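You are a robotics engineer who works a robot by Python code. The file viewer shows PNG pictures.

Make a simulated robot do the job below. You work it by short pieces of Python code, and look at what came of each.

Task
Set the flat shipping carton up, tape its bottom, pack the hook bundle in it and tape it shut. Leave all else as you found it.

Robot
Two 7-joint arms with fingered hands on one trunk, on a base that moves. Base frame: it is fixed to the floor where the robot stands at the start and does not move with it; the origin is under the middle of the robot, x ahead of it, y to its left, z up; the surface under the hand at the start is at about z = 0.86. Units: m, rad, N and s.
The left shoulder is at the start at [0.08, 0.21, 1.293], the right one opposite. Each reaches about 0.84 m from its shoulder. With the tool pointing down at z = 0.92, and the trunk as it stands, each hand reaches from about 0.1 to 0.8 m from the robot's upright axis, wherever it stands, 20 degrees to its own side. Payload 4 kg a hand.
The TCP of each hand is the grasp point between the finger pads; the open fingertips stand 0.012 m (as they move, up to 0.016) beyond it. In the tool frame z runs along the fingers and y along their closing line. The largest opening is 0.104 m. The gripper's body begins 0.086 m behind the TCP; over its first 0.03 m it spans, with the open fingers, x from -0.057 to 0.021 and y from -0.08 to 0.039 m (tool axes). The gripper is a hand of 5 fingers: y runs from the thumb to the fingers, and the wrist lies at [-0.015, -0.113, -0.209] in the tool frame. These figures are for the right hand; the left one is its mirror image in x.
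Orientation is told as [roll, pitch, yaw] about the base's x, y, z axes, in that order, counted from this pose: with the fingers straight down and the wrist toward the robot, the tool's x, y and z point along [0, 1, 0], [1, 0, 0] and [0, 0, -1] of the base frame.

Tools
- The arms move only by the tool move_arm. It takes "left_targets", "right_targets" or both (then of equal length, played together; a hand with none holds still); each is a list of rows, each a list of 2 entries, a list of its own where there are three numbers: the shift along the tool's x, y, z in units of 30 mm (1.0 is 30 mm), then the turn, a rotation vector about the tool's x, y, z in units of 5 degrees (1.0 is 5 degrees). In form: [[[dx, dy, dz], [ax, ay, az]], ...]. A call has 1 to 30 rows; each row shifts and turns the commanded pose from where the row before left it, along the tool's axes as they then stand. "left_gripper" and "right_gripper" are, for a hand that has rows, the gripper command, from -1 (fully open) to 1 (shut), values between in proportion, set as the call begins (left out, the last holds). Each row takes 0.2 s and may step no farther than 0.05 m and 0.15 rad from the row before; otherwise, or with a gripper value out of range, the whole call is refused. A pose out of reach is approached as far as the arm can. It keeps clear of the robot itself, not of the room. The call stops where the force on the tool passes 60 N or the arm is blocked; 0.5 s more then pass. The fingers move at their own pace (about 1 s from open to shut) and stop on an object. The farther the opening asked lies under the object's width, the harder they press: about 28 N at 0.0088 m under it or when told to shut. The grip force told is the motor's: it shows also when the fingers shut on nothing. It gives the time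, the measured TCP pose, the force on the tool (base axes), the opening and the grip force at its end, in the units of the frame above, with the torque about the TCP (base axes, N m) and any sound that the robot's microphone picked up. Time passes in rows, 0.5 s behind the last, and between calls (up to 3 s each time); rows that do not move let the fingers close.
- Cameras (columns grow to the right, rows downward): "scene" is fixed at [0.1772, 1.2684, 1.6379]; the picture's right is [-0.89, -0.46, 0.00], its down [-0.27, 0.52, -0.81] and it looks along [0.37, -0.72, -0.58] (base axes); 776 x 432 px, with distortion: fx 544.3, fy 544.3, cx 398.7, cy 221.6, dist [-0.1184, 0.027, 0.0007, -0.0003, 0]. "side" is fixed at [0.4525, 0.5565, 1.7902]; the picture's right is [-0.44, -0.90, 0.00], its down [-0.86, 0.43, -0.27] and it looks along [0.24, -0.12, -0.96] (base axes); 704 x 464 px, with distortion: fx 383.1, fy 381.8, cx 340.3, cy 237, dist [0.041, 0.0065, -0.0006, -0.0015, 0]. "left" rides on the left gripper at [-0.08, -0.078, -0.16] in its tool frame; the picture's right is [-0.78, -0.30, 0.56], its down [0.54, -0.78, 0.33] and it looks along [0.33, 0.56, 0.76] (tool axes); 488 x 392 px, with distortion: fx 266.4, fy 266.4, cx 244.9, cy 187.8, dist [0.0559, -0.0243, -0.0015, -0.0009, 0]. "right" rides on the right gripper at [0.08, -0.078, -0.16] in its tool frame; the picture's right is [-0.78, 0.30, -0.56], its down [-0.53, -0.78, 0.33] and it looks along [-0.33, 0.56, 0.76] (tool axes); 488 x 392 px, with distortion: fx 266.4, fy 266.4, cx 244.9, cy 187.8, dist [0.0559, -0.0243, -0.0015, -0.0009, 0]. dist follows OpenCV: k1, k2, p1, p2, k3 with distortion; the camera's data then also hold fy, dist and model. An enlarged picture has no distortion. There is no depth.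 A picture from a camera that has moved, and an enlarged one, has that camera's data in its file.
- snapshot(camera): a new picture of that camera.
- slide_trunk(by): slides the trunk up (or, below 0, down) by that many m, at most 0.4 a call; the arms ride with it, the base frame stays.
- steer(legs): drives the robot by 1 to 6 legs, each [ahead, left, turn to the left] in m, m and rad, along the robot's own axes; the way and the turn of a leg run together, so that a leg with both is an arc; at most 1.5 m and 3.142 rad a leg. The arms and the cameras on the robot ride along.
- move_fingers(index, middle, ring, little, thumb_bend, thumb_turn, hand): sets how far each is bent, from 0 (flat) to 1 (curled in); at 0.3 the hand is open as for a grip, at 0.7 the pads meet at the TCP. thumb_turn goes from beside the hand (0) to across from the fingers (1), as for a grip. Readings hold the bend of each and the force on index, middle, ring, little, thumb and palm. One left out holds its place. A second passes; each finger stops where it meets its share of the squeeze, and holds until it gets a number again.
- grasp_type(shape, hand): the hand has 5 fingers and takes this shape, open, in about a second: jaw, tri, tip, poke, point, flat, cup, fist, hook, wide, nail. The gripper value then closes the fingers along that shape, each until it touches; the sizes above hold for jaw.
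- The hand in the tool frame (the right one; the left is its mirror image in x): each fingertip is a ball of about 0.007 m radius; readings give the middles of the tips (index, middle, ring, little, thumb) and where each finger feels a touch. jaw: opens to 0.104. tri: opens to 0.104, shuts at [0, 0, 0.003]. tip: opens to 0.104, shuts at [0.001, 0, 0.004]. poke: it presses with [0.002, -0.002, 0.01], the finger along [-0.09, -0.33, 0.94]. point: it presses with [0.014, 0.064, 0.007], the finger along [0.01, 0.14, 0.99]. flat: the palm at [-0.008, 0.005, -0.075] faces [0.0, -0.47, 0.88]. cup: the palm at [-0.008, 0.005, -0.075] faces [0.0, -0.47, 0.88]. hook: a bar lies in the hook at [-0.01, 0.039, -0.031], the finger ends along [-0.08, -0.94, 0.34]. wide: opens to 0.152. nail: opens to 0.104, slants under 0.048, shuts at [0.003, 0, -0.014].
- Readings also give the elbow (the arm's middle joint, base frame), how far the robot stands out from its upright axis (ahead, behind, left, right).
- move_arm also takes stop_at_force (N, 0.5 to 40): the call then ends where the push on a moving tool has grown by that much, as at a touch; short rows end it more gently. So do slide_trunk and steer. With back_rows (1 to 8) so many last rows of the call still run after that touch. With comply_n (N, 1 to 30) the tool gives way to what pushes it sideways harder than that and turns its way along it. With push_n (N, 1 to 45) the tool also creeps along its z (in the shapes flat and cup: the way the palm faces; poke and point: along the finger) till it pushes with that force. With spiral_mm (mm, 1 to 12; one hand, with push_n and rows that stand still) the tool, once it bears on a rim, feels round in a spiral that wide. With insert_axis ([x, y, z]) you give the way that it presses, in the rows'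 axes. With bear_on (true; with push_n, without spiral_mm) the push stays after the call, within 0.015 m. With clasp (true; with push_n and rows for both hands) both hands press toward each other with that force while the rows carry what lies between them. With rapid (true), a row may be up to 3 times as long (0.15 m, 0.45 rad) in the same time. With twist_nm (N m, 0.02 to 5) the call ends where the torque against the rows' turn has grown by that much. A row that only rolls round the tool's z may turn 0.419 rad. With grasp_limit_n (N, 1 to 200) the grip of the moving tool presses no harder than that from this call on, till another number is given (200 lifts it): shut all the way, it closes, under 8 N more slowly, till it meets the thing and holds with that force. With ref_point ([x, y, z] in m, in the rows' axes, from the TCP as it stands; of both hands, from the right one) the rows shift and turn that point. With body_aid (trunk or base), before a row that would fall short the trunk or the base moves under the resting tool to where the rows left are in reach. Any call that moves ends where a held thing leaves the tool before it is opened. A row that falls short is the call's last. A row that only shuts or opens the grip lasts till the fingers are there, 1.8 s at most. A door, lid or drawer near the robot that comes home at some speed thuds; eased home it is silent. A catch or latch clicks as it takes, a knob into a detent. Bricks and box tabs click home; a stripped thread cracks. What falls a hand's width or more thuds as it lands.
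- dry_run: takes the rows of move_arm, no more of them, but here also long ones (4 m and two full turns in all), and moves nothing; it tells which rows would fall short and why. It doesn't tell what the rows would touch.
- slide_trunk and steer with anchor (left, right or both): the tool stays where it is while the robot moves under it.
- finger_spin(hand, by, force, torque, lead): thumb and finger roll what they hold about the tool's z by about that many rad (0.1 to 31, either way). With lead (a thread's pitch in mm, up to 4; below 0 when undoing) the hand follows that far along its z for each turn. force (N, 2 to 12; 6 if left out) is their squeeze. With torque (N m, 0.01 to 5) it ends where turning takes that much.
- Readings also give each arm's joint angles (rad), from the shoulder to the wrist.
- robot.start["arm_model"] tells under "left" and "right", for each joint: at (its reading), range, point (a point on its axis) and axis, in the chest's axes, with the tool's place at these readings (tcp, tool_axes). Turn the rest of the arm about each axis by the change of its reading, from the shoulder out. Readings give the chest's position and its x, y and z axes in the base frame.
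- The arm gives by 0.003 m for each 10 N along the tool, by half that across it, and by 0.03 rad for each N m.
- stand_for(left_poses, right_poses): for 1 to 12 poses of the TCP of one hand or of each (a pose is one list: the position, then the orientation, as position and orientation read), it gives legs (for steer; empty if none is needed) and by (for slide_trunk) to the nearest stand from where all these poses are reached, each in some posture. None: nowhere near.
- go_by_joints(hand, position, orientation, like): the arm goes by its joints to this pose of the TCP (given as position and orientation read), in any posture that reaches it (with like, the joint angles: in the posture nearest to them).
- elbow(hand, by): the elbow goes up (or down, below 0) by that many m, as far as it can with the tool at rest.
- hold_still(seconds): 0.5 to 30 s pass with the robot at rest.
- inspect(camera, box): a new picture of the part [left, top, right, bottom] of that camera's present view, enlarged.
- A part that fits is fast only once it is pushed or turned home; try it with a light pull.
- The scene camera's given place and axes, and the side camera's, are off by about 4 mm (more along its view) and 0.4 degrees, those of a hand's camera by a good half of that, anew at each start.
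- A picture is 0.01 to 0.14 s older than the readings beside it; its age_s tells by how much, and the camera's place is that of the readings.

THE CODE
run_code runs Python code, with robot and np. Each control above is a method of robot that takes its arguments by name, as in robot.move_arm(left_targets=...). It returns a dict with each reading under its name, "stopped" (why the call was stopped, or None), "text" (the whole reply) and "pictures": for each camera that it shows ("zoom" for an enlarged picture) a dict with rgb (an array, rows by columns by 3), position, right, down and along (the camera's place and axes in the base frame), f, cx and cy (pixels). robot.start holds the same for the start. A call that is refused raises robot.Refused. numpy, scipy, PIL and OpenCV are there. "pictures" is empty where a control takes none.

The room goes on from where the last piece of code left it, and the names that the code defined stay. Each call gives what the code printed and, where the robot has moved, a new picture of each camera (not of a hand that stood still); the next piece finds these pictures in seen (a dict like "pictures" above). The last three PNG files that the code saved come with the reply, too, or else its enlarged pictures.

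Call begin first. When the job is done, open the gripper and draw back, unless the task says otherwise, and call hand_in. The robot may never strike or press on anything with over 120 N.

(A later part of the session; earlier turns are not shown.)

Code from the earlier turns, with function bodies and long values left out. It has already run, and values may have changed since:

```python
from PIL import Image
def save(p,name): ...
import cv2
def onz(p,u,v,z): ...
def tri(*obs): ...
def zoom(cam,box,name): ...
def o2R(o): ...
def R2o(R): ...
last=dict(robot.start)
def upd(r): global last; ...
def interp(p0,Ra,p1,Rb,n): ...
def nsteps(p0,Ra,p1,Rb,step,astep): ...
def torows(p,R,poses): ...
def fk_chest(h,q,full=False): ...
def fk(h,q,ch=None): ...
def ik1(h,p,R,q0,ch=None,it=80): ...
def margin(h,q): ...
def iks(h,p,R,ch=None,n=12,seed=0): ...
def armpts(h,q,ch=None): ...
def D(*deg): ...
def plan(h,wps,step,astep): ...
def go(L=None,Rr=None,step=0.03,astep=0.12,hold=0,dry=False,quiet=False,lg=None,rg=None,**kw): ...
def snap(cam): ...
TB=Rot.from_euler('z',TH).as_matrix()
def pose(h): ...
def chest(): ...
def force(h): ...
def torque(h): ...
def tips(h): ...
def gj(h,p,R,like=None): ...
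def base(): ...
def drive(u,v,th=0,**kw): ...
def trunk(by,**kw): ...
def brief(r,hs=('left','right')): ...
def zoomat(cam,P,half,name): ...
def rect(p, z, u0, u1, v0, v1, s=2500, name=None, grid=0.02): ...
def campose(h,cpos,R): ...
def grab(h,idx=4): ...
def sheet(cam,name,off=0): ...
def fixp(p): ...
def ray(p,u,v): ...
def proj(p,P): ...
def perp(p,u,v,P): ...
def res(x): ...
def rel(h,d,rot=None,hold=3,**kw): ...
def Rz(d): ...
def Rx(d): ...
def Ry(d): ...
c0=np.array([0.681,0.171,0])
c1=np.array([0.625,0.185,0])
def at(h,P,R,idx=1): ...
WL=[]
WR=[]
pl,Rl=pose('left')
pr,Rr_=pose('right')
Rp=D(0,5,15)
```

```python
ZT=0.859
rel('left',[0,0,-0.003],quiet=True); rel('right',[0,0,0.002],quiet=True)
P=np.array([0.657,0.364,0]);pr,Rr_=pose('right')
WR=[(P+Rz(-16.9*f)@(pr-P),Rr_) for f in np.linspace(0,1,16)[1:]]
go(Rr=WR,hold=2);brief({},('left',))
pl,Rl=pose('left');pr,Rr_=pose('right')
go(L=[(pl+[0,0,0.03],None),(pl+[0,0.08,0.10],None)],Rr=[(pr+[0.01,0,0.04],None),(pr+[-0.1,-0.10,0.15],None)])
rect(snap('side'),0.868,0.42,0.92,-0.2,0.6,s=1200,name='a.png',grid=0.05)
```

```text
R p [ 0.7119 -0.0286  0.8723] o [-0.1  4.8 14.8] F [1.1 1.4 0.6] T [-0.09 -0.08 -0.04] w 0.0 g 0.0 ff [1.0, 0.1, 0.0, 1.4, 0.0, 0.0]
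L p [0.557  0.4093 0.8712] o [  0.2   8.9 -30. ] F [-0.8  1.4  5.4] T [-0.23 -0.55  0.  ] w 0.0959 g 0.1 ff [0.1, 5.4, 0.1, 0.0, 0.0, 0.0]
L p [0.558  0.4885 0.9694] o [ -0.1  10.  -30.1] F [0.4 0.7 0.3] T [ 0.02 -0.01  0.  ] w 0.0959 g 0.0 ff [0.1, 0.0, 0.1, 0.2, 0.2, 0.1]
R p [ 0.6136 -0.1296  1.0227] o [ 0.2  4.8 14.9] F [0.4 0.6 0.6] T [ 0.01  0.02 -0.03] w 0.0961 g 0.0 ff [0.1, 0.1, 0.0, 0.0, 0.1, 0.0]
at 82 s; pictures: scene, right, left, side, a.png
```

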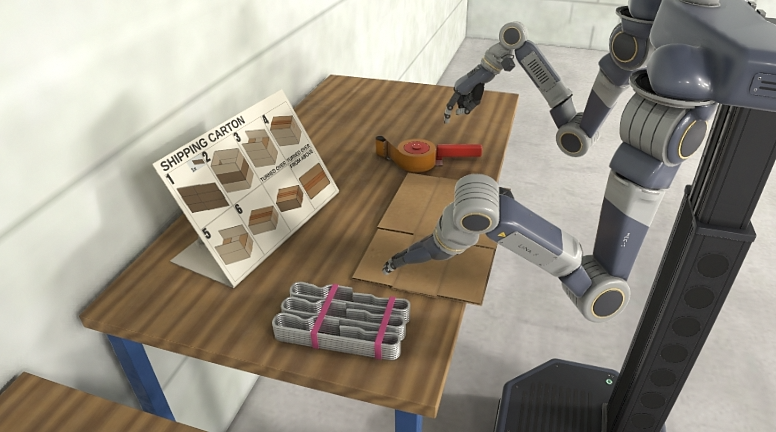

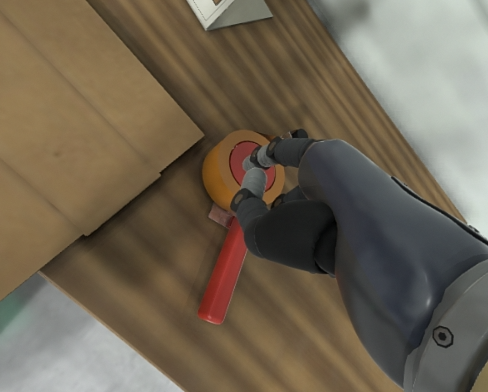

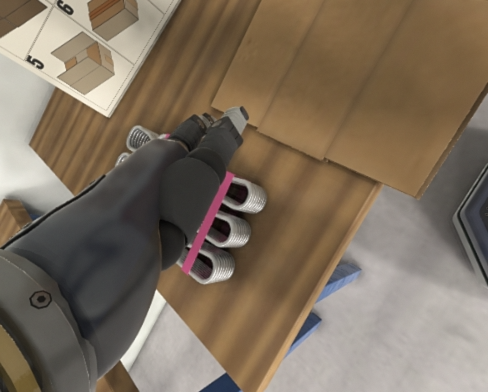

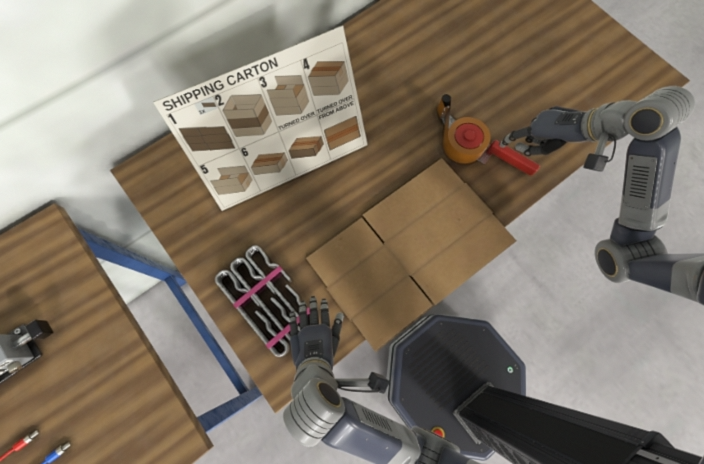

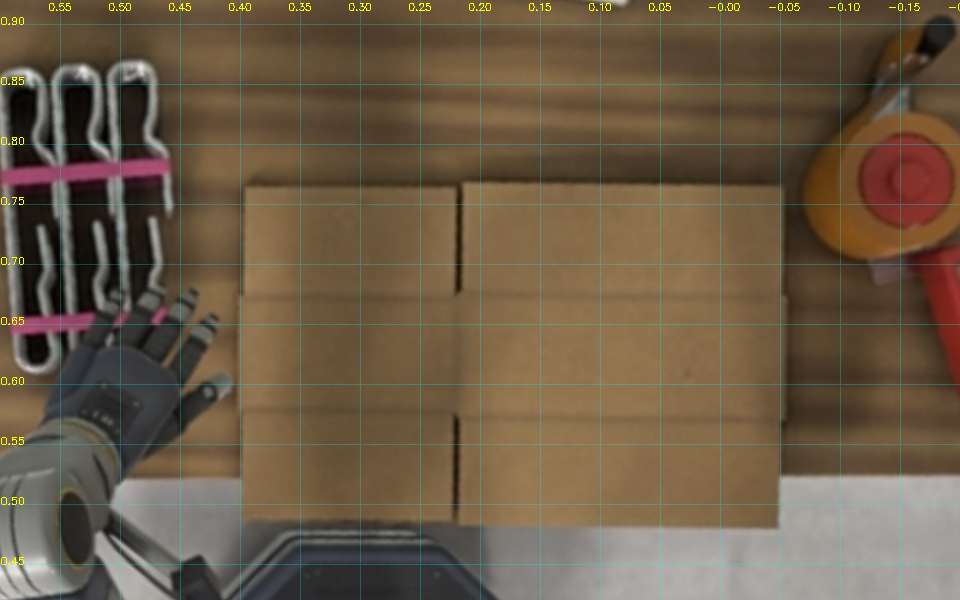

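```python
GUN0=dict(hub=np.array([0.7722,-0.1073]),roller=np.array([0.886,-0.1473]),hend=np.array([0.60,-0.165]))
upd(robot.grasp_type(shape='flat',hand='right'))
trunk(0.06)
RL=D(0,25,-90);RR=D(0,42,90)
wl=at('left',[0.622,0.425,0.93],RL);wr=at('right',[0.622,-0.075,0.93],RR)
go(L=wl,Rr=wr,dry=True)
go(L=wl,Rr=wr,hold=2)
print(tips('left'),tips('right'),last['left_joint angles'],last['right_joint angles'])
```

```text
chest [0.1654 0.1808 1.3508] None
every row is in reach
left fingertips at the last pose, as now bent (base frame): [[0.502, 0.542, 0.943], [0.525, 0.54, 0.933], [0.545, 0.549, 0.942], [0.564, 0.568, 0.961], [0.468, 0.561, 0.979]]
right fingertips at the last pose, as now bent (base frame): [[0.604, 0.048, 0.941], [0.626, 0.051, 0.93], [0.646, 0.06, 0.941], [0.669, 0.056, 0.965], [0.577, 0.03, 0.985]]
L p [0.6101 0.5282 0.9605] o [  0.1  25.3 -90.1] F [-1.   0.7  0. ] T [ 0.02 -0.01  0.03] w 0.0959 g 0.0 ff [0.0, 0.1, 0.1, 0.0, 0.0, 0.0]
R p [ 0.6126 -0.1573  0.9878] o [-0.1 41.6 90.3] F [0.7 0.2 0.1] T [ 0.02 -0.05  0.01] w 0.0001 g 0.0 ff [0.0, 0.0, 0.1, 0.0, 0.0, 0.0]
[[0.5987 0.4305 0.9423]
 [0.6209 0.4242 0.9321]
 [0.6429 0.429  0.9415]
 [0.6646 0.4442 0.9601]
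 [0.5699 0.4558 0.9787]] [[ 0.6015 -0.0695  0.9425]
 [ 0.6226 -0.0702  0.9307]
 [ 0.6449 -0.0685  0.942 ]
 [ 0.6669 -0.0766  0.9652]
 [ 0.5716 -0.0846  0.9851]] [0.784, 0.581, -0.606, 1.395, 0.546, -1.892, -1.662] [0.752, 0.635, -0.84, 1.503, 0.405, -1.925, -1.45]
at 88 s; pictures: scene, right, left, side
```

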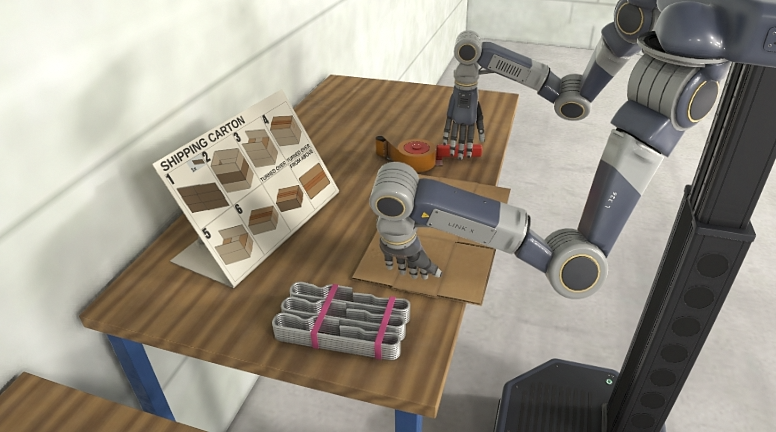

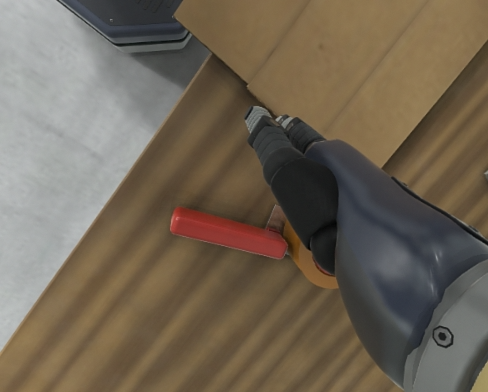

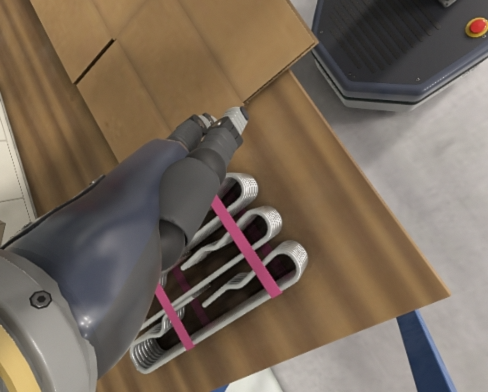

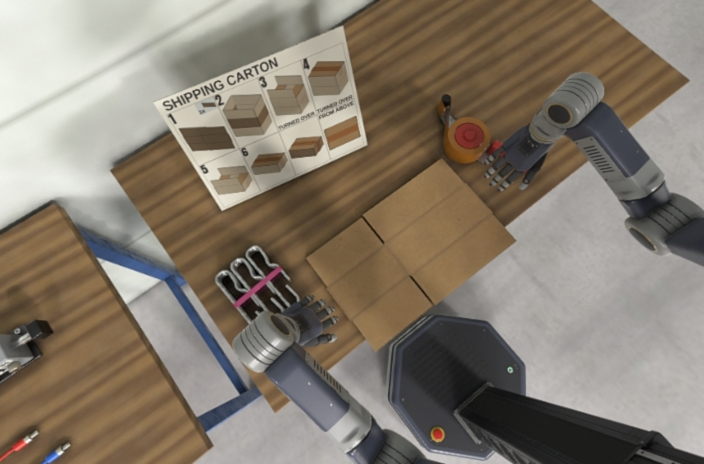

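```python
for h in('left','right'):
    upd(robot.elbow(hand=h,by=0.10)); print(h,last[h+'_joint angles'],TB.T@last[h+'_elbow'])
upd(robot.move_fingers(index=0,middle=0,ring=0,little=0,hand='right'));print(last['right_fingertips'],last['right_bend'],last['left_bend'])
go(L=at('left',[0.622,0.418,0.875],RL),Rr=at('right',[0.622,-0.075,0.875],RR),hold=2,step=0.015)
go(L=at('left',[0.622,0.418,0.86],RL),step=0.003,stop_at_force=2.5);print(tips('left'))
go(Rr=at('right',[0.622,-0.075,0.86],RR),step=0.003,stop_at_force=2.5);print(tips('right'))
z1=zoomat('scene',[0.622,-0.06,0.87],36,'a.png')
```

```text
left [1.134, 1.031, -1.492, 1.393, 1.223, -1.492, -1.337] [0.332  0.63   1.1962]
right [0.986, 1.052, -1.499, 1.501, 0.972, -1.634, -1.093] [ 0.3691 -0.2566  1.2024]
[[0.0106, 0.0958, -0.0245], [-0.0114, 0.1082, -0.0213], [-0.0328, 0.0967, -0.0245], [-0.0548, 0.0751, -0.0364], [0.0405, 0.0563, -0.0465]] [0.0, 0.0, 0.0, 0.0, 0.71, 0.0] [0.0, 0.0, 0.0, 0.0, 0.7, 0.0]
L p [0.6105 0.5236 0.9049] o [ -0.5  25.2 -90.3] F [-0.2  0.4  0. ] T [-0.02 -0.01 -0.01] w 0.0959 g 0.2 ff [0.0, 0.0, 0.0, 0.0, 0.0, 0.0]
R p [ 0.6112 -0.1707  0.9311] o [-0.1 42.1 90. ] F [ 0.  -0.4  0.3] T [ 0.01 -0.   -0.01] w 0.0397 g 0.1 ff [0.1, 0.1, 0.0, 0.0, 0.0, 0.0]
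STOPPED: stopped in row 6 (left hand): the force on the tool changed by as much as was asked; the commanded pose now lies on the row's line, as far along as the tool got
L p [0.6129 0.5222 0.893 ] o [  0.2  24.7 -90. ] F [-0.1 -0.3  0.7] T [-0.05 -0.02  0.  ] w 0.0959 g 0.1 ff [0.0, 0.3, 0.0, 0.0, 0.0, 0.0]
[[0.6017 0.4243 0.8758]
 [0.6237 0.4174 0.8671]
 [0.6459 0.4228 0.875 ]
 [0.6676 0.4383 0.8936]
 [0.5728 0.4498 0.9119]]
STOPPED: stopped in row 5 (right hand): the force on the tool changed by as much as was asked; the commanded pose now lies on the row's line, as far along as the tool got
R p [ 0.6128 -0.1683  0.9226] o [-0.1 42.  90.1] F [0.9 0.  1.9] T [ 0.06 -0.01 -0.01] w 0.0397 g 0.1 ff [0.0, 0.7, 0.0, 0.1, 0.1, 0.0]
[[ 0.6021 -0.0808  0.8767]
 [ 0.622  -0.0764  0.8655]
 [ 0.6455 -0.08    0.8762]
 [ 0.6674 -0.088   0.8995]
 [ 0.5721 -0.0955  0.9194]]
at 97 s; pictures: scene, right, left, side, a.png
```

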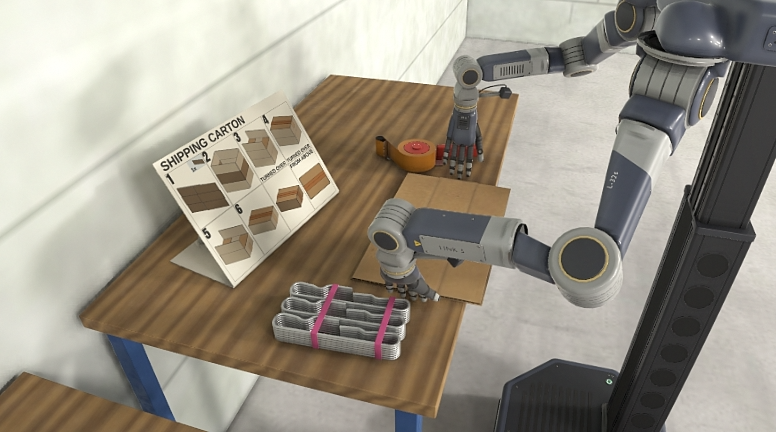

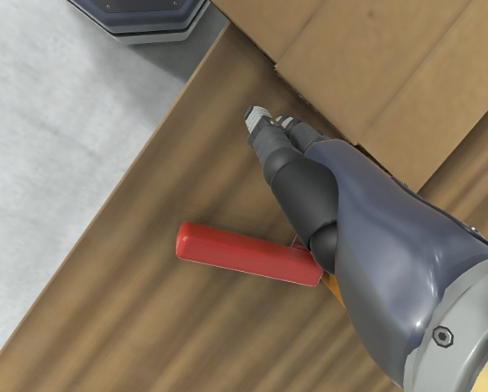

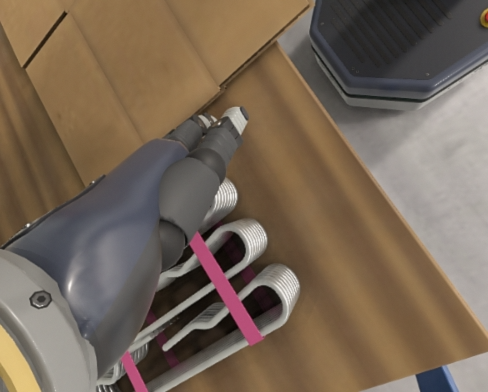

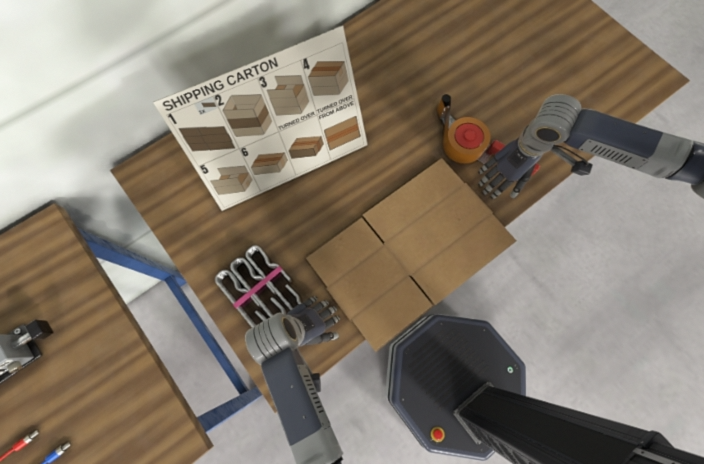

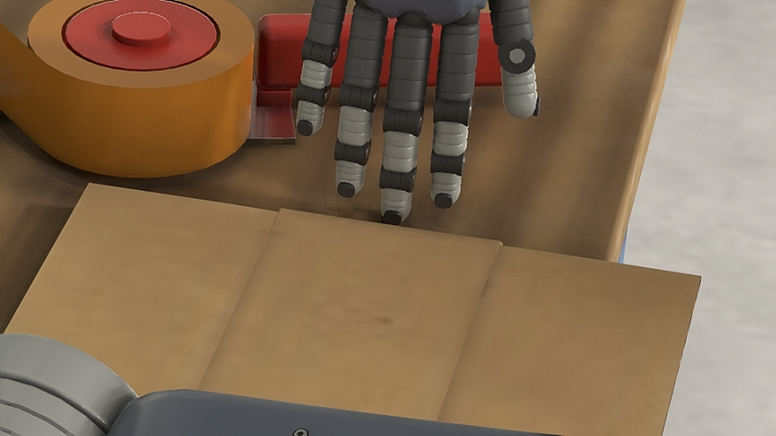

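```python
pl,_=pose('left');pr,_=pose('right')
go(L=(pl+[0,-0.008,0.001],RL),Rr=(pr+[0,0.006,0.0015],RR),hold=2)
pr,_=pose('right')
go(Rr=(pr+[0,0.025,0],RR),step=0.002,stop_at_force=5);brief({},('left',))
print(tips('left')[1],tips('right')[1])
rel('right',[0,0.002,0]);brief({},('left',))
z1=zoomat('scene',[0.622,-0.06,0.87],36,'a.png')
```

```text
L p [0.6109 0.5138 0.8936] o [  0.2  24.8 -89.9] F [-0.4 -0.6  0. ] T [-0.03 -0.01 -0.01] w 0.0959 g 0.0 ff [0.0, 0.1, 0.0, 0.0, 0.0, 0.0]
R p [ 0.6114 -0.1633  0.9232] o [-0.  42.1 90. ] F [0.1 0.7 0.8] T [ 0.04 -0.01 -0.02] w 0.0397 g 0.2 ff [0.0, 0.0, 0.0, 0.1, 0.0, 0.0]
R p [ 0.6112 -0.1397  0.9247] o [ 0.2 42.1 90. ] F [ 0.  -4.4  0.3] T [-0.21 -0.02 -0.03] w 0.0397 g 2.2 ff [0.1, 4.3, 0.0, 0.1, 0.0, 0.0]
L p [0.6106 0.5158 0.8951] o [  0.3  24.8 -89.8] F [0.2 3.6 1.1] T [-0.06 -0.02  0.04] w 0.0959 g 0.0 ff [0.0, 4.1, 0.0, 0.1, 0.1, 0.0]
[0.6221 0.4133 0.8681] [ 0.6236 -0.0493  0.8674]
R p [ 0.6124 -0.1371  0.9246] o [ 0.2 42.1 90. ] F [ 0.9 -3.7  0. ] T [-0.2   0.01 -0.07] w 0.0397 g 2.3 ff [0.1, 4.3, 0.1, 0.0, 0.0, 0.0]
L p [0.6115 0.5162 0.8943] o [  0.3  24.9 -89.8] F [0.6 4.4 1.4] T [-0.01 -0.01  0.07] w 0.0959 g 0.1 ff [0.1, 5.7, 0.0, 0.0, 0.0, 0.0]
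at 102 s; pictures: scene, right, left, side, a.png
```

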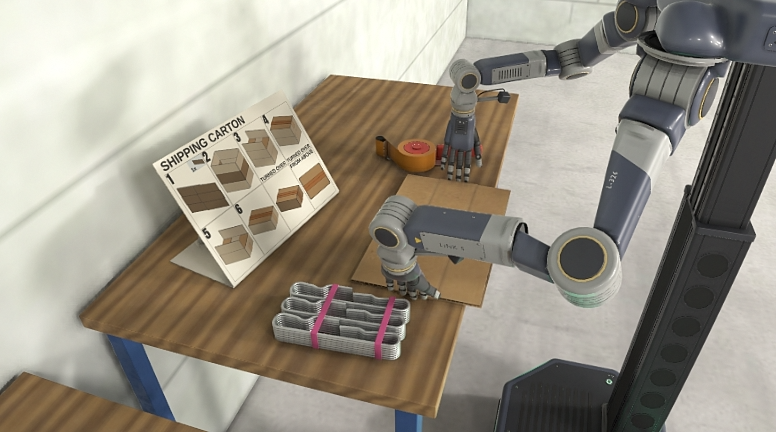

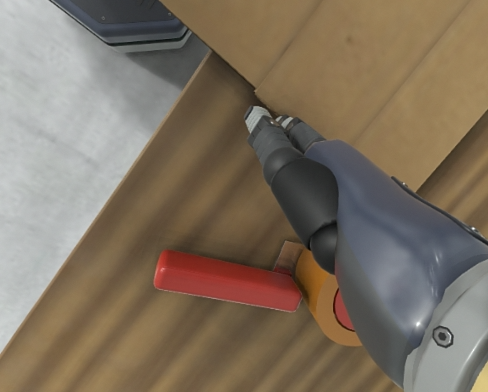

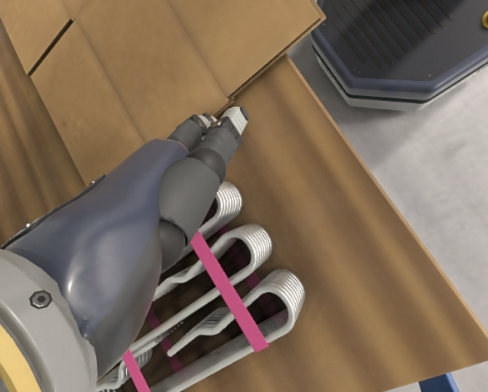

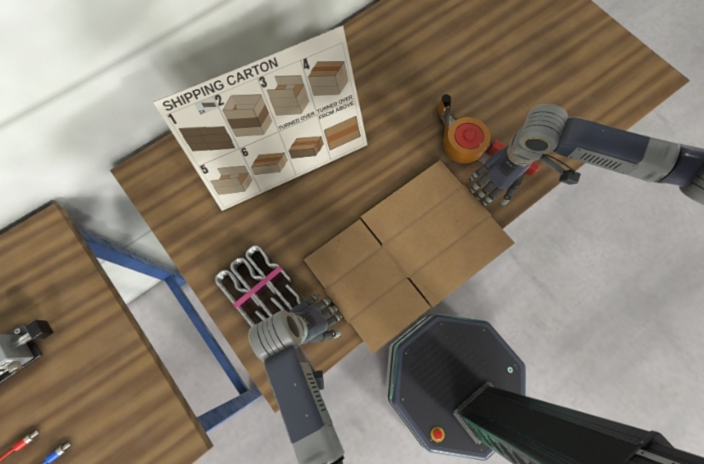

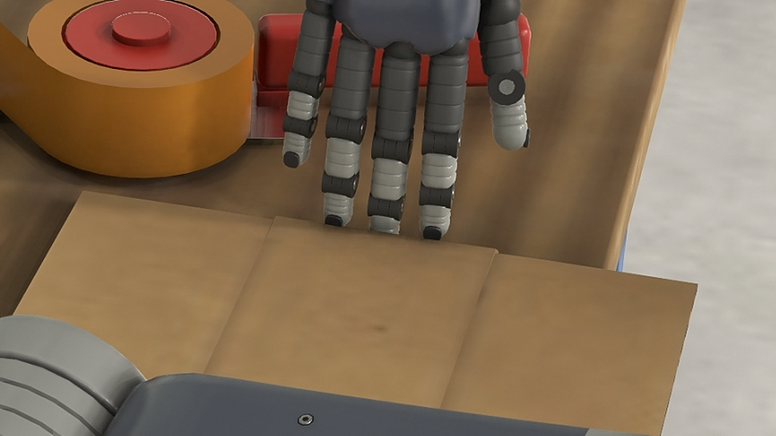

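```python
print(last['right_bend'],tips('right')[:3])
for i in range(3):
    rel('right',[0,0.002+0.001*i,0.008],step=0.004);brief({},('left',));print(last['right_bend'],tips('right')[1])
z1=zoomat('scene',[0.622,0.15,0.87],72,'a.png')
```

```text
[0.0, 0.01, 0.0, 0.0, 0.71, 0.0] [[ 0.6019 -0.0496  0.8786]
 [ 0.6247 -0.0496  0.8663]
 [ 0.6453 -0.0491  0.8779]]
R p [ 0.6107 -0.1381  0.931 ] o [ 0.2 42.7 89.8] F [-0.5 -7.7 -0.5] T [-0.49  0.01 -0.15] w 0.0395 g 3.7 ff [0.1, 7.3, 0.1, 0.0, 0.0, 0.0]
L p [0.6115 0.5164 0.8948] o [  0.4  24.9 -89.8] F [0.2 6.1 3.1] T [-0.18 -0.05  0.07] w 0.0959 g 0.0 ff [0.0, 7.1, 0.0, 0.0, 0.0, 0.1]
[0.0, 0.02, 0.0, 0.0, 0.71, 0.0] [ 0.6318 -0.0504  0.8738]
R p [ 0.6124 -0.1349  0.9409] o [ 0.1 43.  89.6] F [-0.5 -8.7 -0.1] T [-0.43 -0.02 -0.06] w 0.0395 g 3.9 ff [0.0, 8.5, 0.0, 0.1, 0.0, 0.0]
L p [0.6122 0.5183 0.8954] o [  0.4  24.9 -89.7] F [-1.   8.3  3.2] T [-0.02 -0.01  0.03] w 0.0959 g 0.1 ff [0.0, 13.0, 0.1, 0.0, 0.1, 0.1]
[0.0, 0.01, 0.0, 0.0, 0.71, 0.0] [ 0.6151 -0.0469  0.8837]
R p [ 0.6124 -0.1265  0.947 ] o [ 0.2 41.9 90.1] F [ 0.4 -0.1 -0.1] T [-0.02 -0.01  0.  ] w 0.0395 g 0.0 ff [0.1, 0.0, 0.0, 0.0, 0.0, 0.0]
  !! off right 0.0048 0.021
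L p [0.6108 0.5144 0.8943] o [  0.1  25.  -90. ] F [ 0.4 -0.3  0. ] T [ 0.01 -0.01 -0.04] w 0.0959 g 0.1 ff [0.0, 0.1, 0.0, 0.1, 0.0, 0.0]
[0.0, 0.0, 0.0, 0.0, 0.71, 0.0] [ 0.6224 -0.0337  0.8904]
at 107 s; pictures: scene, right, side, a.png
```

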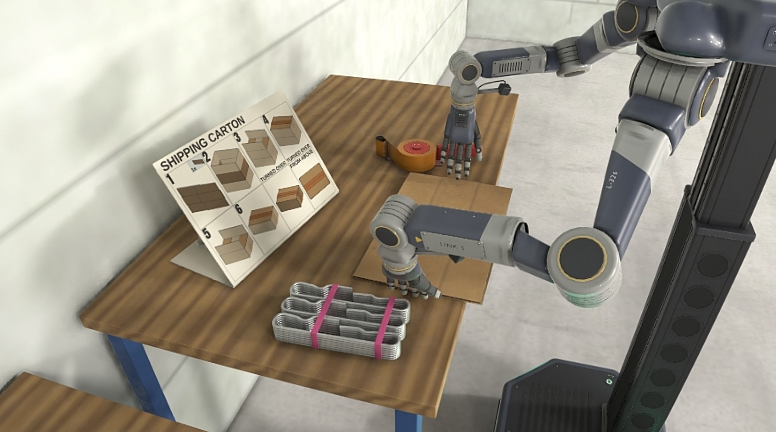

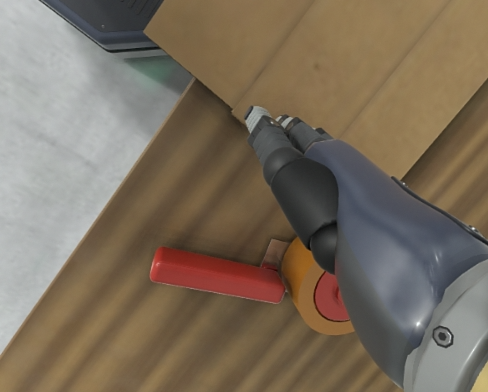

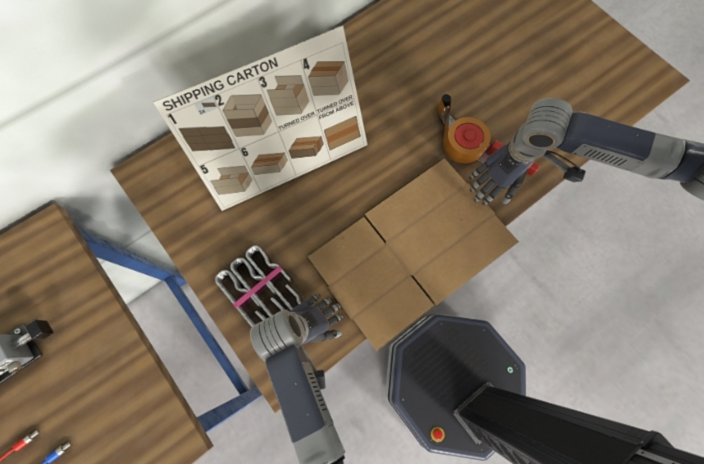

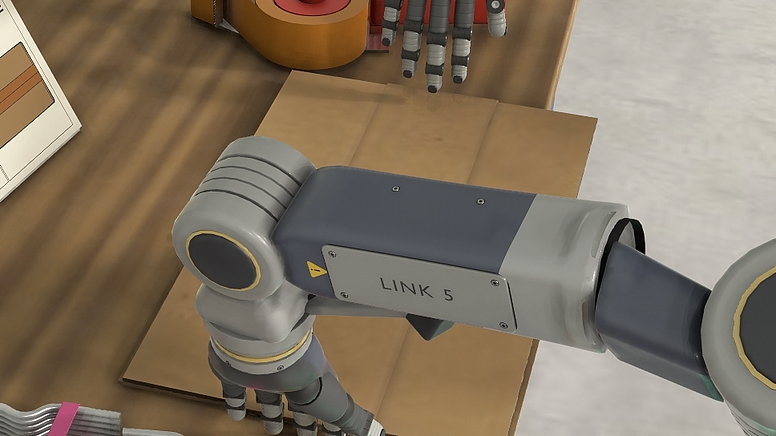

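```python
pl,_=pose('left');pr,_=pose('right')
go(L=[(pl+[0,0.005,0.06],None),([0.50,0.50,1.05],D(0,0,-30))],Rr=[(pr+[0,0,0.06],None),([0.50,-0.12,1.05],D(0,0,30))],quiet=True)
upd(robot.grasp_type(shape='jaw',hand='right'));upd(robot.grasp_type(shape='jaw',hand='left'))
drive(-0.05,0.18,0); brief({})
trunk(-0.10);brief({})
R=D(0,-55,5)
w=campose('right',[0.22,0.10,0.885],R);print(w[0])
go(Rr=w,dry=True)
```

```text
base [-0.0486  0.1757 -0.006 ] None
L p [0.2903 0.4969 1.0495] o [ -0.3   0.  -30. ] F [-0.1  0.1 -0.2] T [ 0.03 -0.04 -0.01] w 0.0988 g 0.0 ff [0.0, 0.1, 0.0, 0.0, 0.0, 0.0]
R p [ 0.2871 -0.1241  1.051 ] o [-0.1 -0.1 29.8] F [ 0.2  0.6 -0.2] T [ 0.02  0.03 -0.02] w 0.0985 g 0.1 ff [0.0, 0.0, 0.0, 0.0, 0.1, 0.1]
chest [-0.047   0.1784  1.2544] None
L p [0.2905 0.4977 0.9507] o [ -0.3   0.1 -30. ] F [0.9 0.8 0.4] T [0.   0.01 0.02] w 0.0988 g 0.1 ff [0.0, 0.0, 0.0, 0.0, 0.0, 0.1]
R p [ 0.288  -0.1243  0.9512] o [-0.1 -0.1 29.8] F [-0.5  0.1 -0.3] T [ 0.01 -0.01 -0.01] w 0.0985 g 0.0 ff [0.1, 0.1, 0.1, 0.0, 0.0, 0.0]
[0.4021 0.0356 0.8571]
every row is in reach
right fingertips at the last pose, as now bent (base frame): [[0.42, 0.131, 0.904], [0.426, 0.115, 0.903], [0.429, 0.098, 0.905], [0.416, 0.079, 0.914], [0.355, 0.106, 0.807]]
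at 117 s; pictures: scene, right, left, side
```

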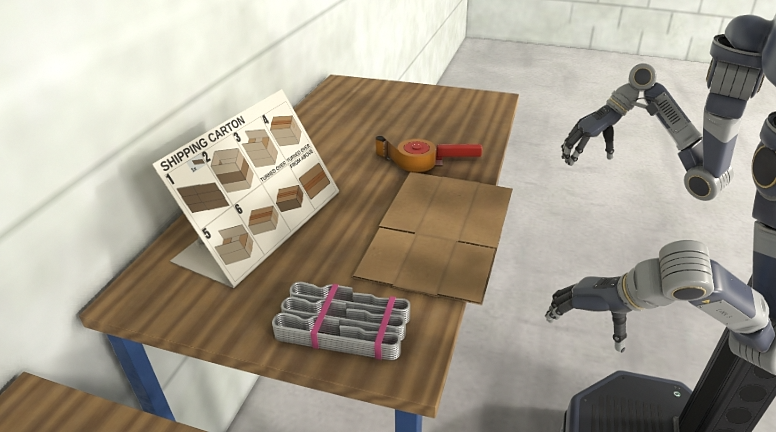

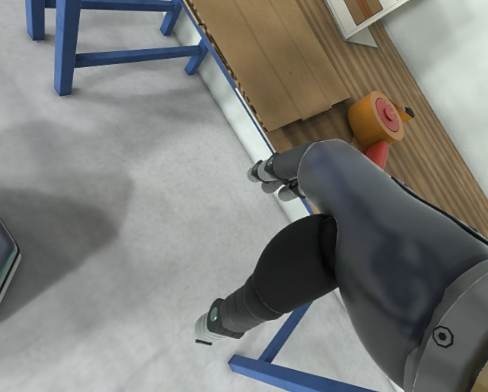

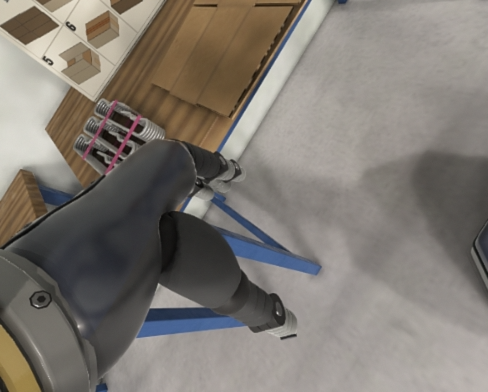

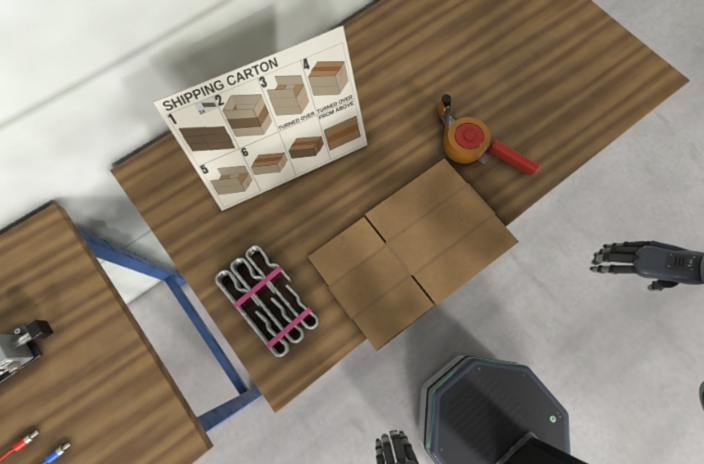

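```python
def rectp(p,o,ex,ey,x0,x1,y0,y1,s=2500,name=None,grid=0.02,sy=None,alpha=0.25):
    sy=sy or s
    xs=np.arange(x0,x1,1/s); ys=np.arange(y1,y0,-1/sy)
    Y,X=np.meshgrid(ys,xs,indexing='ij'); P=np.array(o,float)+X.ravel()[:,None]*np.array(ex,float)+Y.ravel()[:,None]*np.array(ey,float)
    px=proj(p,P).astype('float32').reshape(len(ys),len(xs),2)
    im=cv2.remap(np.asarray(p['rgb']).astype('uint8'),px[...,0],px[...,1],cv2.INTER_CUBIC); ov=im.copy()
    gy=np.arange(np.ceil(y0/grid)*grid,y1,grid); gx=np.arange(np.ceil(x0/grid)*grid,x1,grid)
    for y in gy: k=int(round((y1-y)*sy)); cv2.line(ov,(0,k),(im.shape[1],k),(0,255,255),1)
    for x in gx: k=int(round((x-x0)*s)); cv2.line(ov,(k,0),(k,im.shape[0]),(0,255,255),1)
    im=cv2.addWeighted(im,1-alpha,ov,alpha,0)
    for y in gy: cv2.putText(im,'%.2f'%y,(0,int((y1-y)*sy)),0,0.35,(255,255,0),1)
    for x in gx: cv2.putText(im,'%.2f'%x,(int((x-x0)*s)-12,10),0,0.33,(255,255,0),1)
    if name: Image.fromarray(im).save(name)
    return im
R=D(0,-62,22); w=campose('right',[0.22,0.10,0.868],R)
go(Rr=w,hold=1); print(last['right_joint angles'],TB.T@last['right_elbow'])
f=snap('right')
rectp(f,[0.483,0,0],[0,-1,0],[0,0,1],-0.42,0.08,0.80,0.94,s=2800,name='a.png')
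z1=zoomat('right',[0.483,0.17,0.868],45,'b.png')
rectp(z1,[0.483,0,0],[0,-1,0],[0,0,1],-0.24,-0.10,0.84,0.90,s=8000,name='b.png',grid=0.01)
```

```text
R p [0.4156 0.0929 0.8622] o [  0.2 -62.2  21.7] F [-1.5 -0.2  0.5] T [ 0.01 -0.04  0.  ] w 0.0985 g 0.1 ff [0.1, 0.0, 0.1, 0.0, 0.0, 0.0]
[1.581, -0.661, -0.642, 1.419, 1.496, -1.33, -2.306] [0.0223 0.1648 1.0243]
at 120 s; pictures: scene, right, side, a.png, b.png
```

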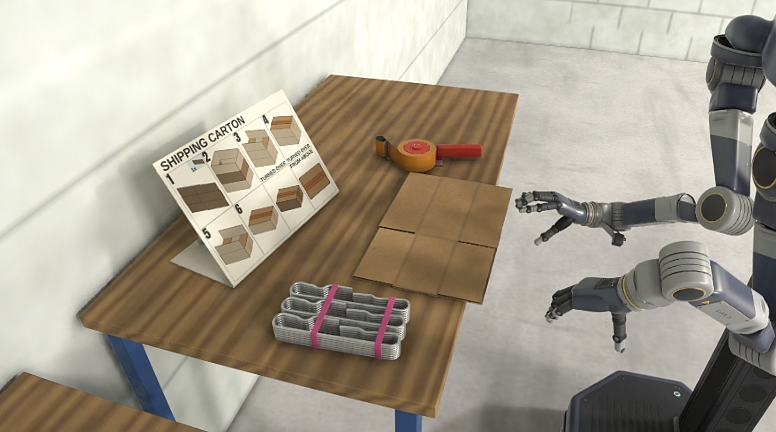

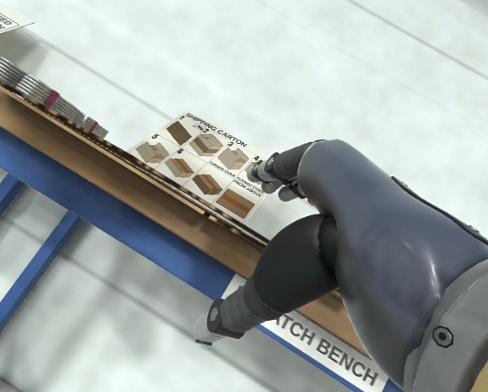

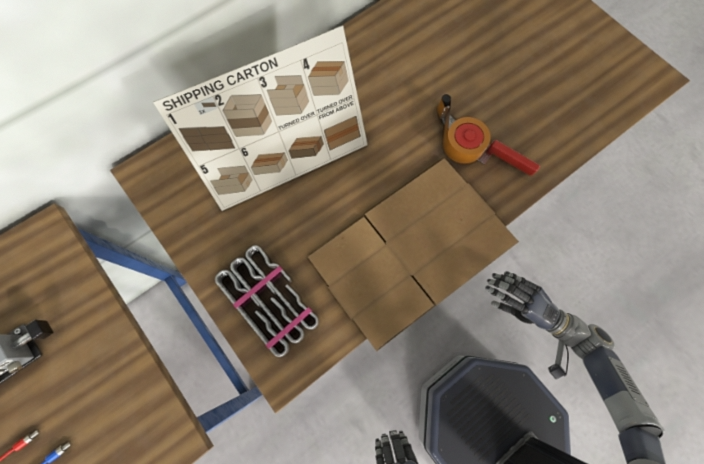

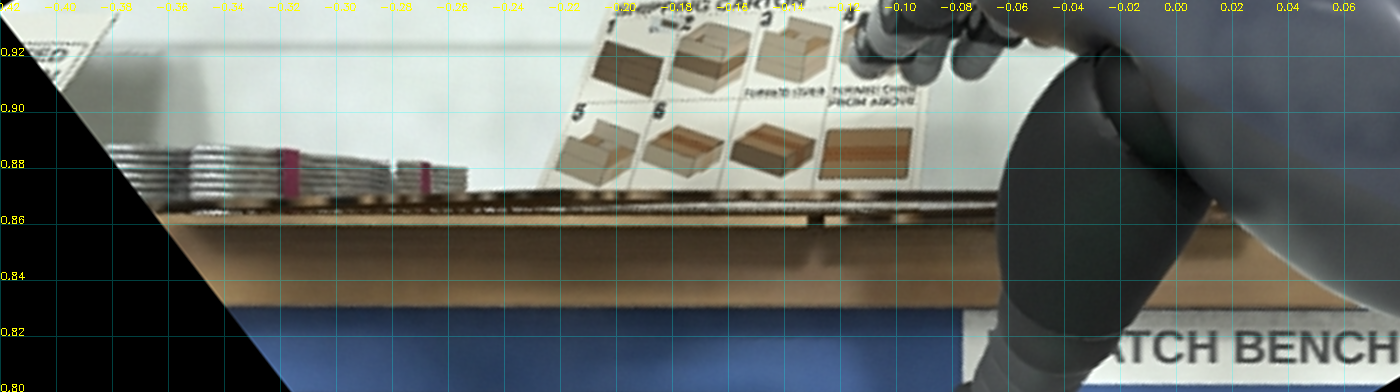

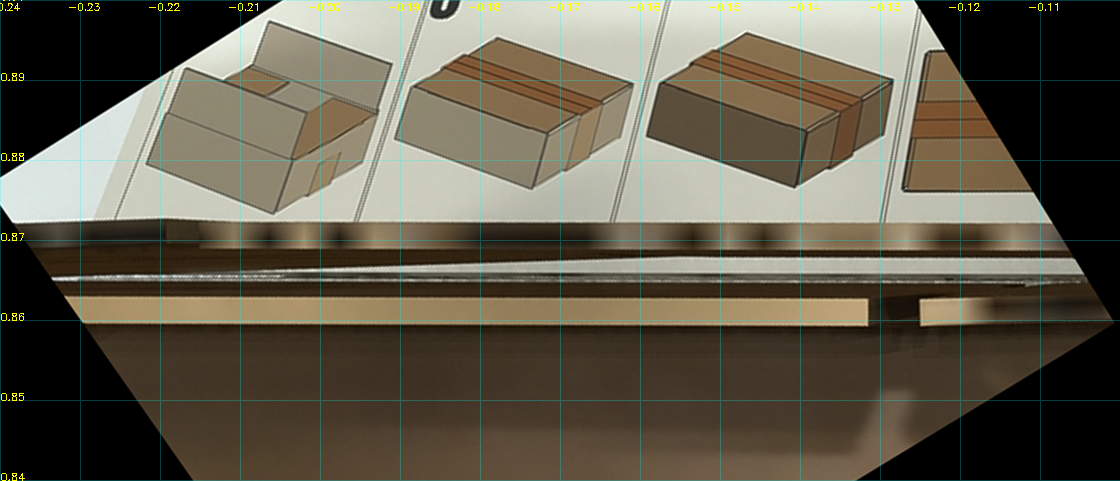

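```python
go(Rr=([0.33,-0.02,0.88],D(0,-35,10)),quiet=True)
upd(robot.grasp_type(shape='flat',hand='right'));upd(robot.grasp_type(shape='flat',hand='left'))
hold=lambda s=1.0: upd(robot.hold_still(seconds=s))
hold(1);print(last['right_fingertips'],last['left_fingertips'])
FL={'left':np.array([0.0114,0.1075,-0.021]),'right':np.array([-0.0114,0.1075,-0.021])}
RL=D(0,15,-45);RR=D(0,-33,8)
go(L=[at('left',[0.45,0.42,0.98],RL,FL['left']),at('left',[0.592,0.245,0.90],RL,FL['left'])],Rr=[at('right',[0.44,0.04,0.86],RR,FL['right']),at('right',[0.46,0.05,0.838],RR,FL['right'])],hold=2)
go(L=at('left',[0.592,0.245,0.865],RL,FL['left']),step=0.003,stop_at_force=10);print(tips('left'))
go(Rr=at('right',[0.508,0.05,0.842],RR,FL['right']),step=0.01,hold=3);print(tips('right'),last['right_joint angles'])
```

```text
[[0.0119, 0.0917, -0.0194], [-0.0116, 0.1061, -0.0191], [-0.0326, 0.0963, -0.0239], [-0.0559, 0.0746, -0.0363], [0.0407, 0.0567, -0.0471]] [[-0.0118, 0.0971, -0.0258], [0.0108, 0.1057, -0.0188], [0.0332, 0.098, -0.0242], [0.0553, 0.0751, -0.0358], [-0.0401, 0.0564, -0.0468]]
L p [0.5084 0.3126 0.9097] o [  0.3  14.8 -44.7] F [-1.  -0.1  0.3] T [ 0.01 -0.02  0.02] w 0.0 g 0.1 ff [0.0, 0.1, 0.0, 0.1, 0.0, 0.1]
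R p [0.3807 0.0492 0.7612] o [ -0.3 -32.8   8.1] F [ 1.2 -0.5  0.3] T [-0.01 -0.02  0.04] w 0.0 g 0.0 ff [0.1, 0.1, 0.1, 0.0, 0.0, 0.1]
STOPPED: stopped in row 13 (left hand): the force on the tool changed by as much as was asked; the commanded pose now lies on the row's line, as far along as the tool got
L p [0.5093 0.3138 0.8811] o [  0.3  12.9 -44.7] F [-0.1 -0.3  4.7] T [-0.3  -0.39 -0.02] w 0.0 g 0.0 ff [0.0, 4.2, 0.0, 0.0, 0.0, 0.0]
[[0.5708 0.2353 0.8832]
 [0.5939 0.2438 0.8779]
 [0.6033 0.2653 0.8825]
 [0.6058 0.2959 0.8995]
 [0.5273 0.2372 0.9143]]
R p [0.4274 0.0519 0.7656] o [ -0.2 -33.1   8.1] F [ 0.5 -0.3 -0.5] T [ 0.01 -0.   -0.02] w 0.0 g 0.2 ff [0.0, 0.1, 0.0, 0.1, 0.1, 0.0]
[[0.4923 0.073  0.8332]
 [0.5067 0.0516 0.8395]
 [0.4989 0.0292 0.8382]
 [0.4774 0.0027 0.8369]
 [0.4433 0.0955 0.8359]] [1.587, -0.698, -0.737, 1.461, 1.152, -0.745, -2.079]
at 132 s; pictures: scene, right, left, side
```

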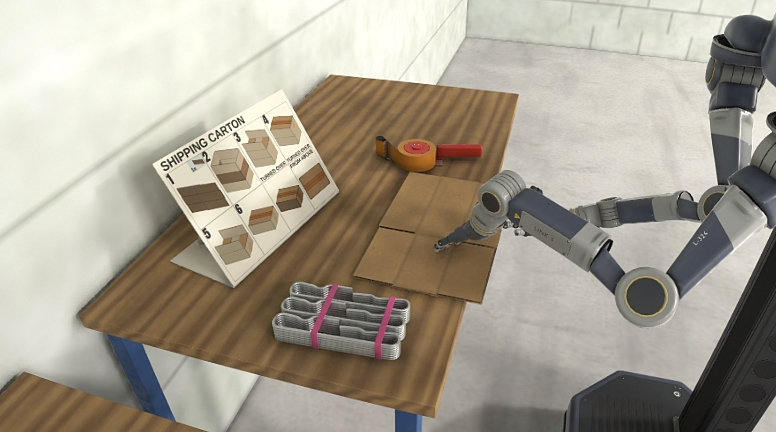

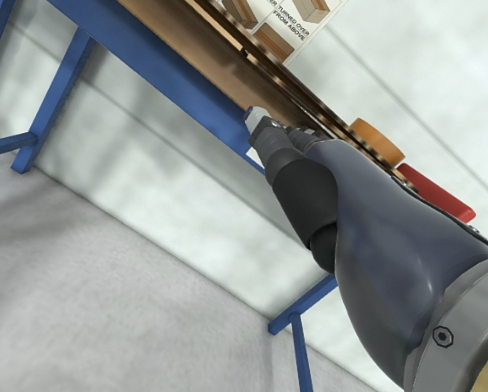

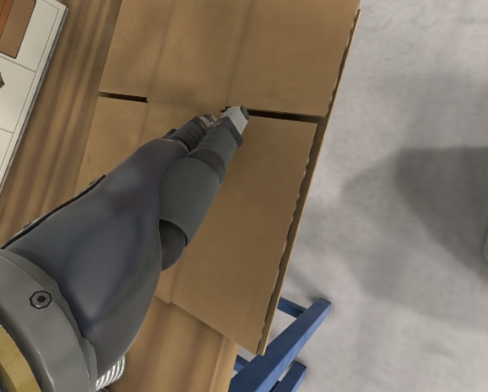

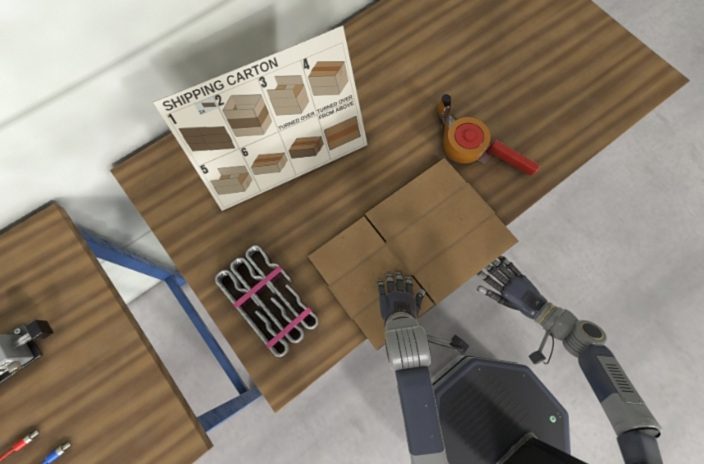

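```python
rel('left',[0,0,-0.004])
for a in(-6,2,10,20,30,40):
    t=np.radians(a); P=[0.574-0.068*np.cos(t),0.05,0.862+0.068*np.sin(t)]
    go(Rr=at('right',P,RR,FL['right']),step=0.005,hold=4,quiet=True)
    print(a,force('right').round(1),last['right_finger forces'],tips('right')[1],force('left').round(1))
```

```text
L p [0.5093 0.3119 0.8794] o [  0.2  12.5 -44.9] F [-0.2 -0.1 10.2] T [-0.71 -0.86  0.04] w 0.0 g 0.1 ff [0.1, 10.0, 0.0, 0.0, 0.0, 0.0]
-6 [-0.1  0.  -2.2] [0.0, 1.9, 0.0, 0.1, 0.0, 0.0] [0.5046 0.0502 0.8514] [ 1.4 -0.1 10.2]
2 [-0.7 -1.  -4.7] [0.0, 5.0, 0.0, 0.0, 0.0, 0.0] [0.5068 0.0481 0.8591] [ 0.7 -0.2 10.9]
10 [-0.5 -0.9 -7.4] [0.0, 6.5, 0.0, 0.1, 0.1, 0.0] [0.507  0.0502 0.8729] [-0.7 -0.1 12.8]
20 [ 1.3 -2.4 -8.9] [0.0, 8.2, 0.0, 0.0, 0.1, 0.0] [0.5084 0.0502 0.883 ] [-2.8  3.7 18. ]
30 [-0.4 -3.  -9.9] [0.0, 9.9, 0.0, 0.0, 0.0, 0.0] [0.515  0.0481 0.8928] [-1.1  2.  20.6]
40 [ -3.3  -5.6 -10.3] [0.0, 11.2, 0.0, 0.0, 0.0, 0.1] [0.5213 0.0485 0.8997] [ 1.9  2.8 23.3]
at 144 s; pictures: scene, right, left, side
```

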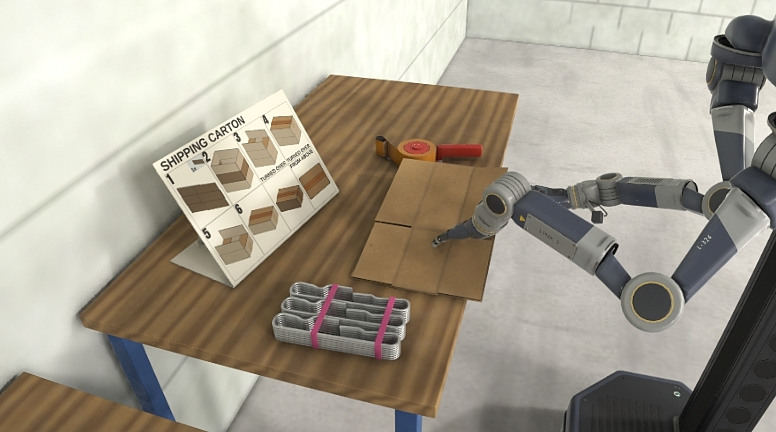

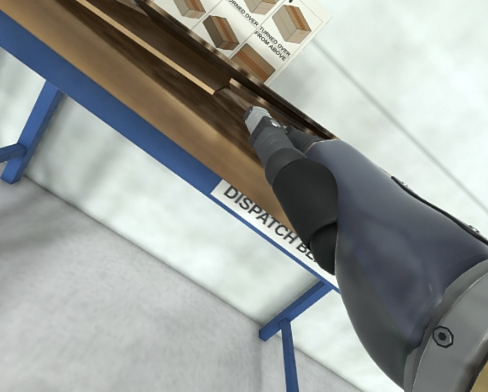

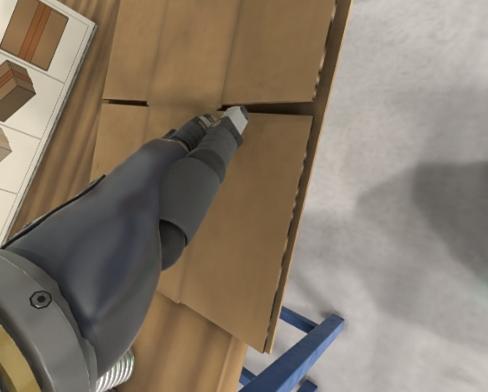

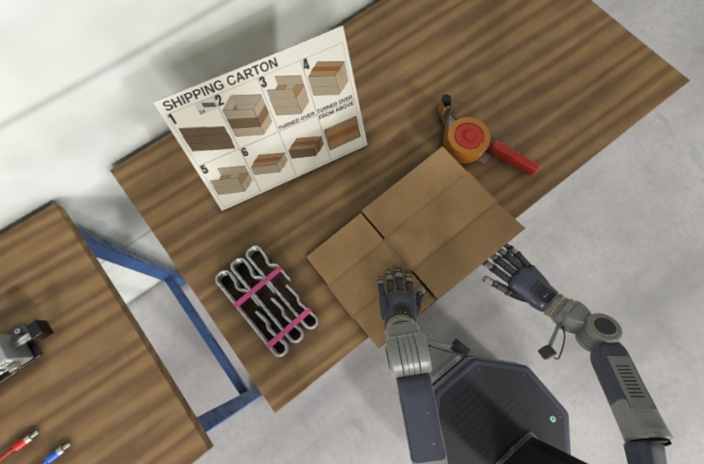

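```python
f=snap('right')
rectp(f,[0.487,0,0],[0,-1,0],[0,0,1],-0.42,0.08,0.80,0.96,s=2800,name='a.png')
z1=zoomat('scene',[0.62,0.15,0.88],72,'b.png')
print(tips('left')[1],last['left_bend'])
```

```text
[0.599  0.2449 0.8921] [0.0, 0.0, 0.0, 0.01, 0.32, 0.0]
at 144 s; pictures: a.png, b.png
```

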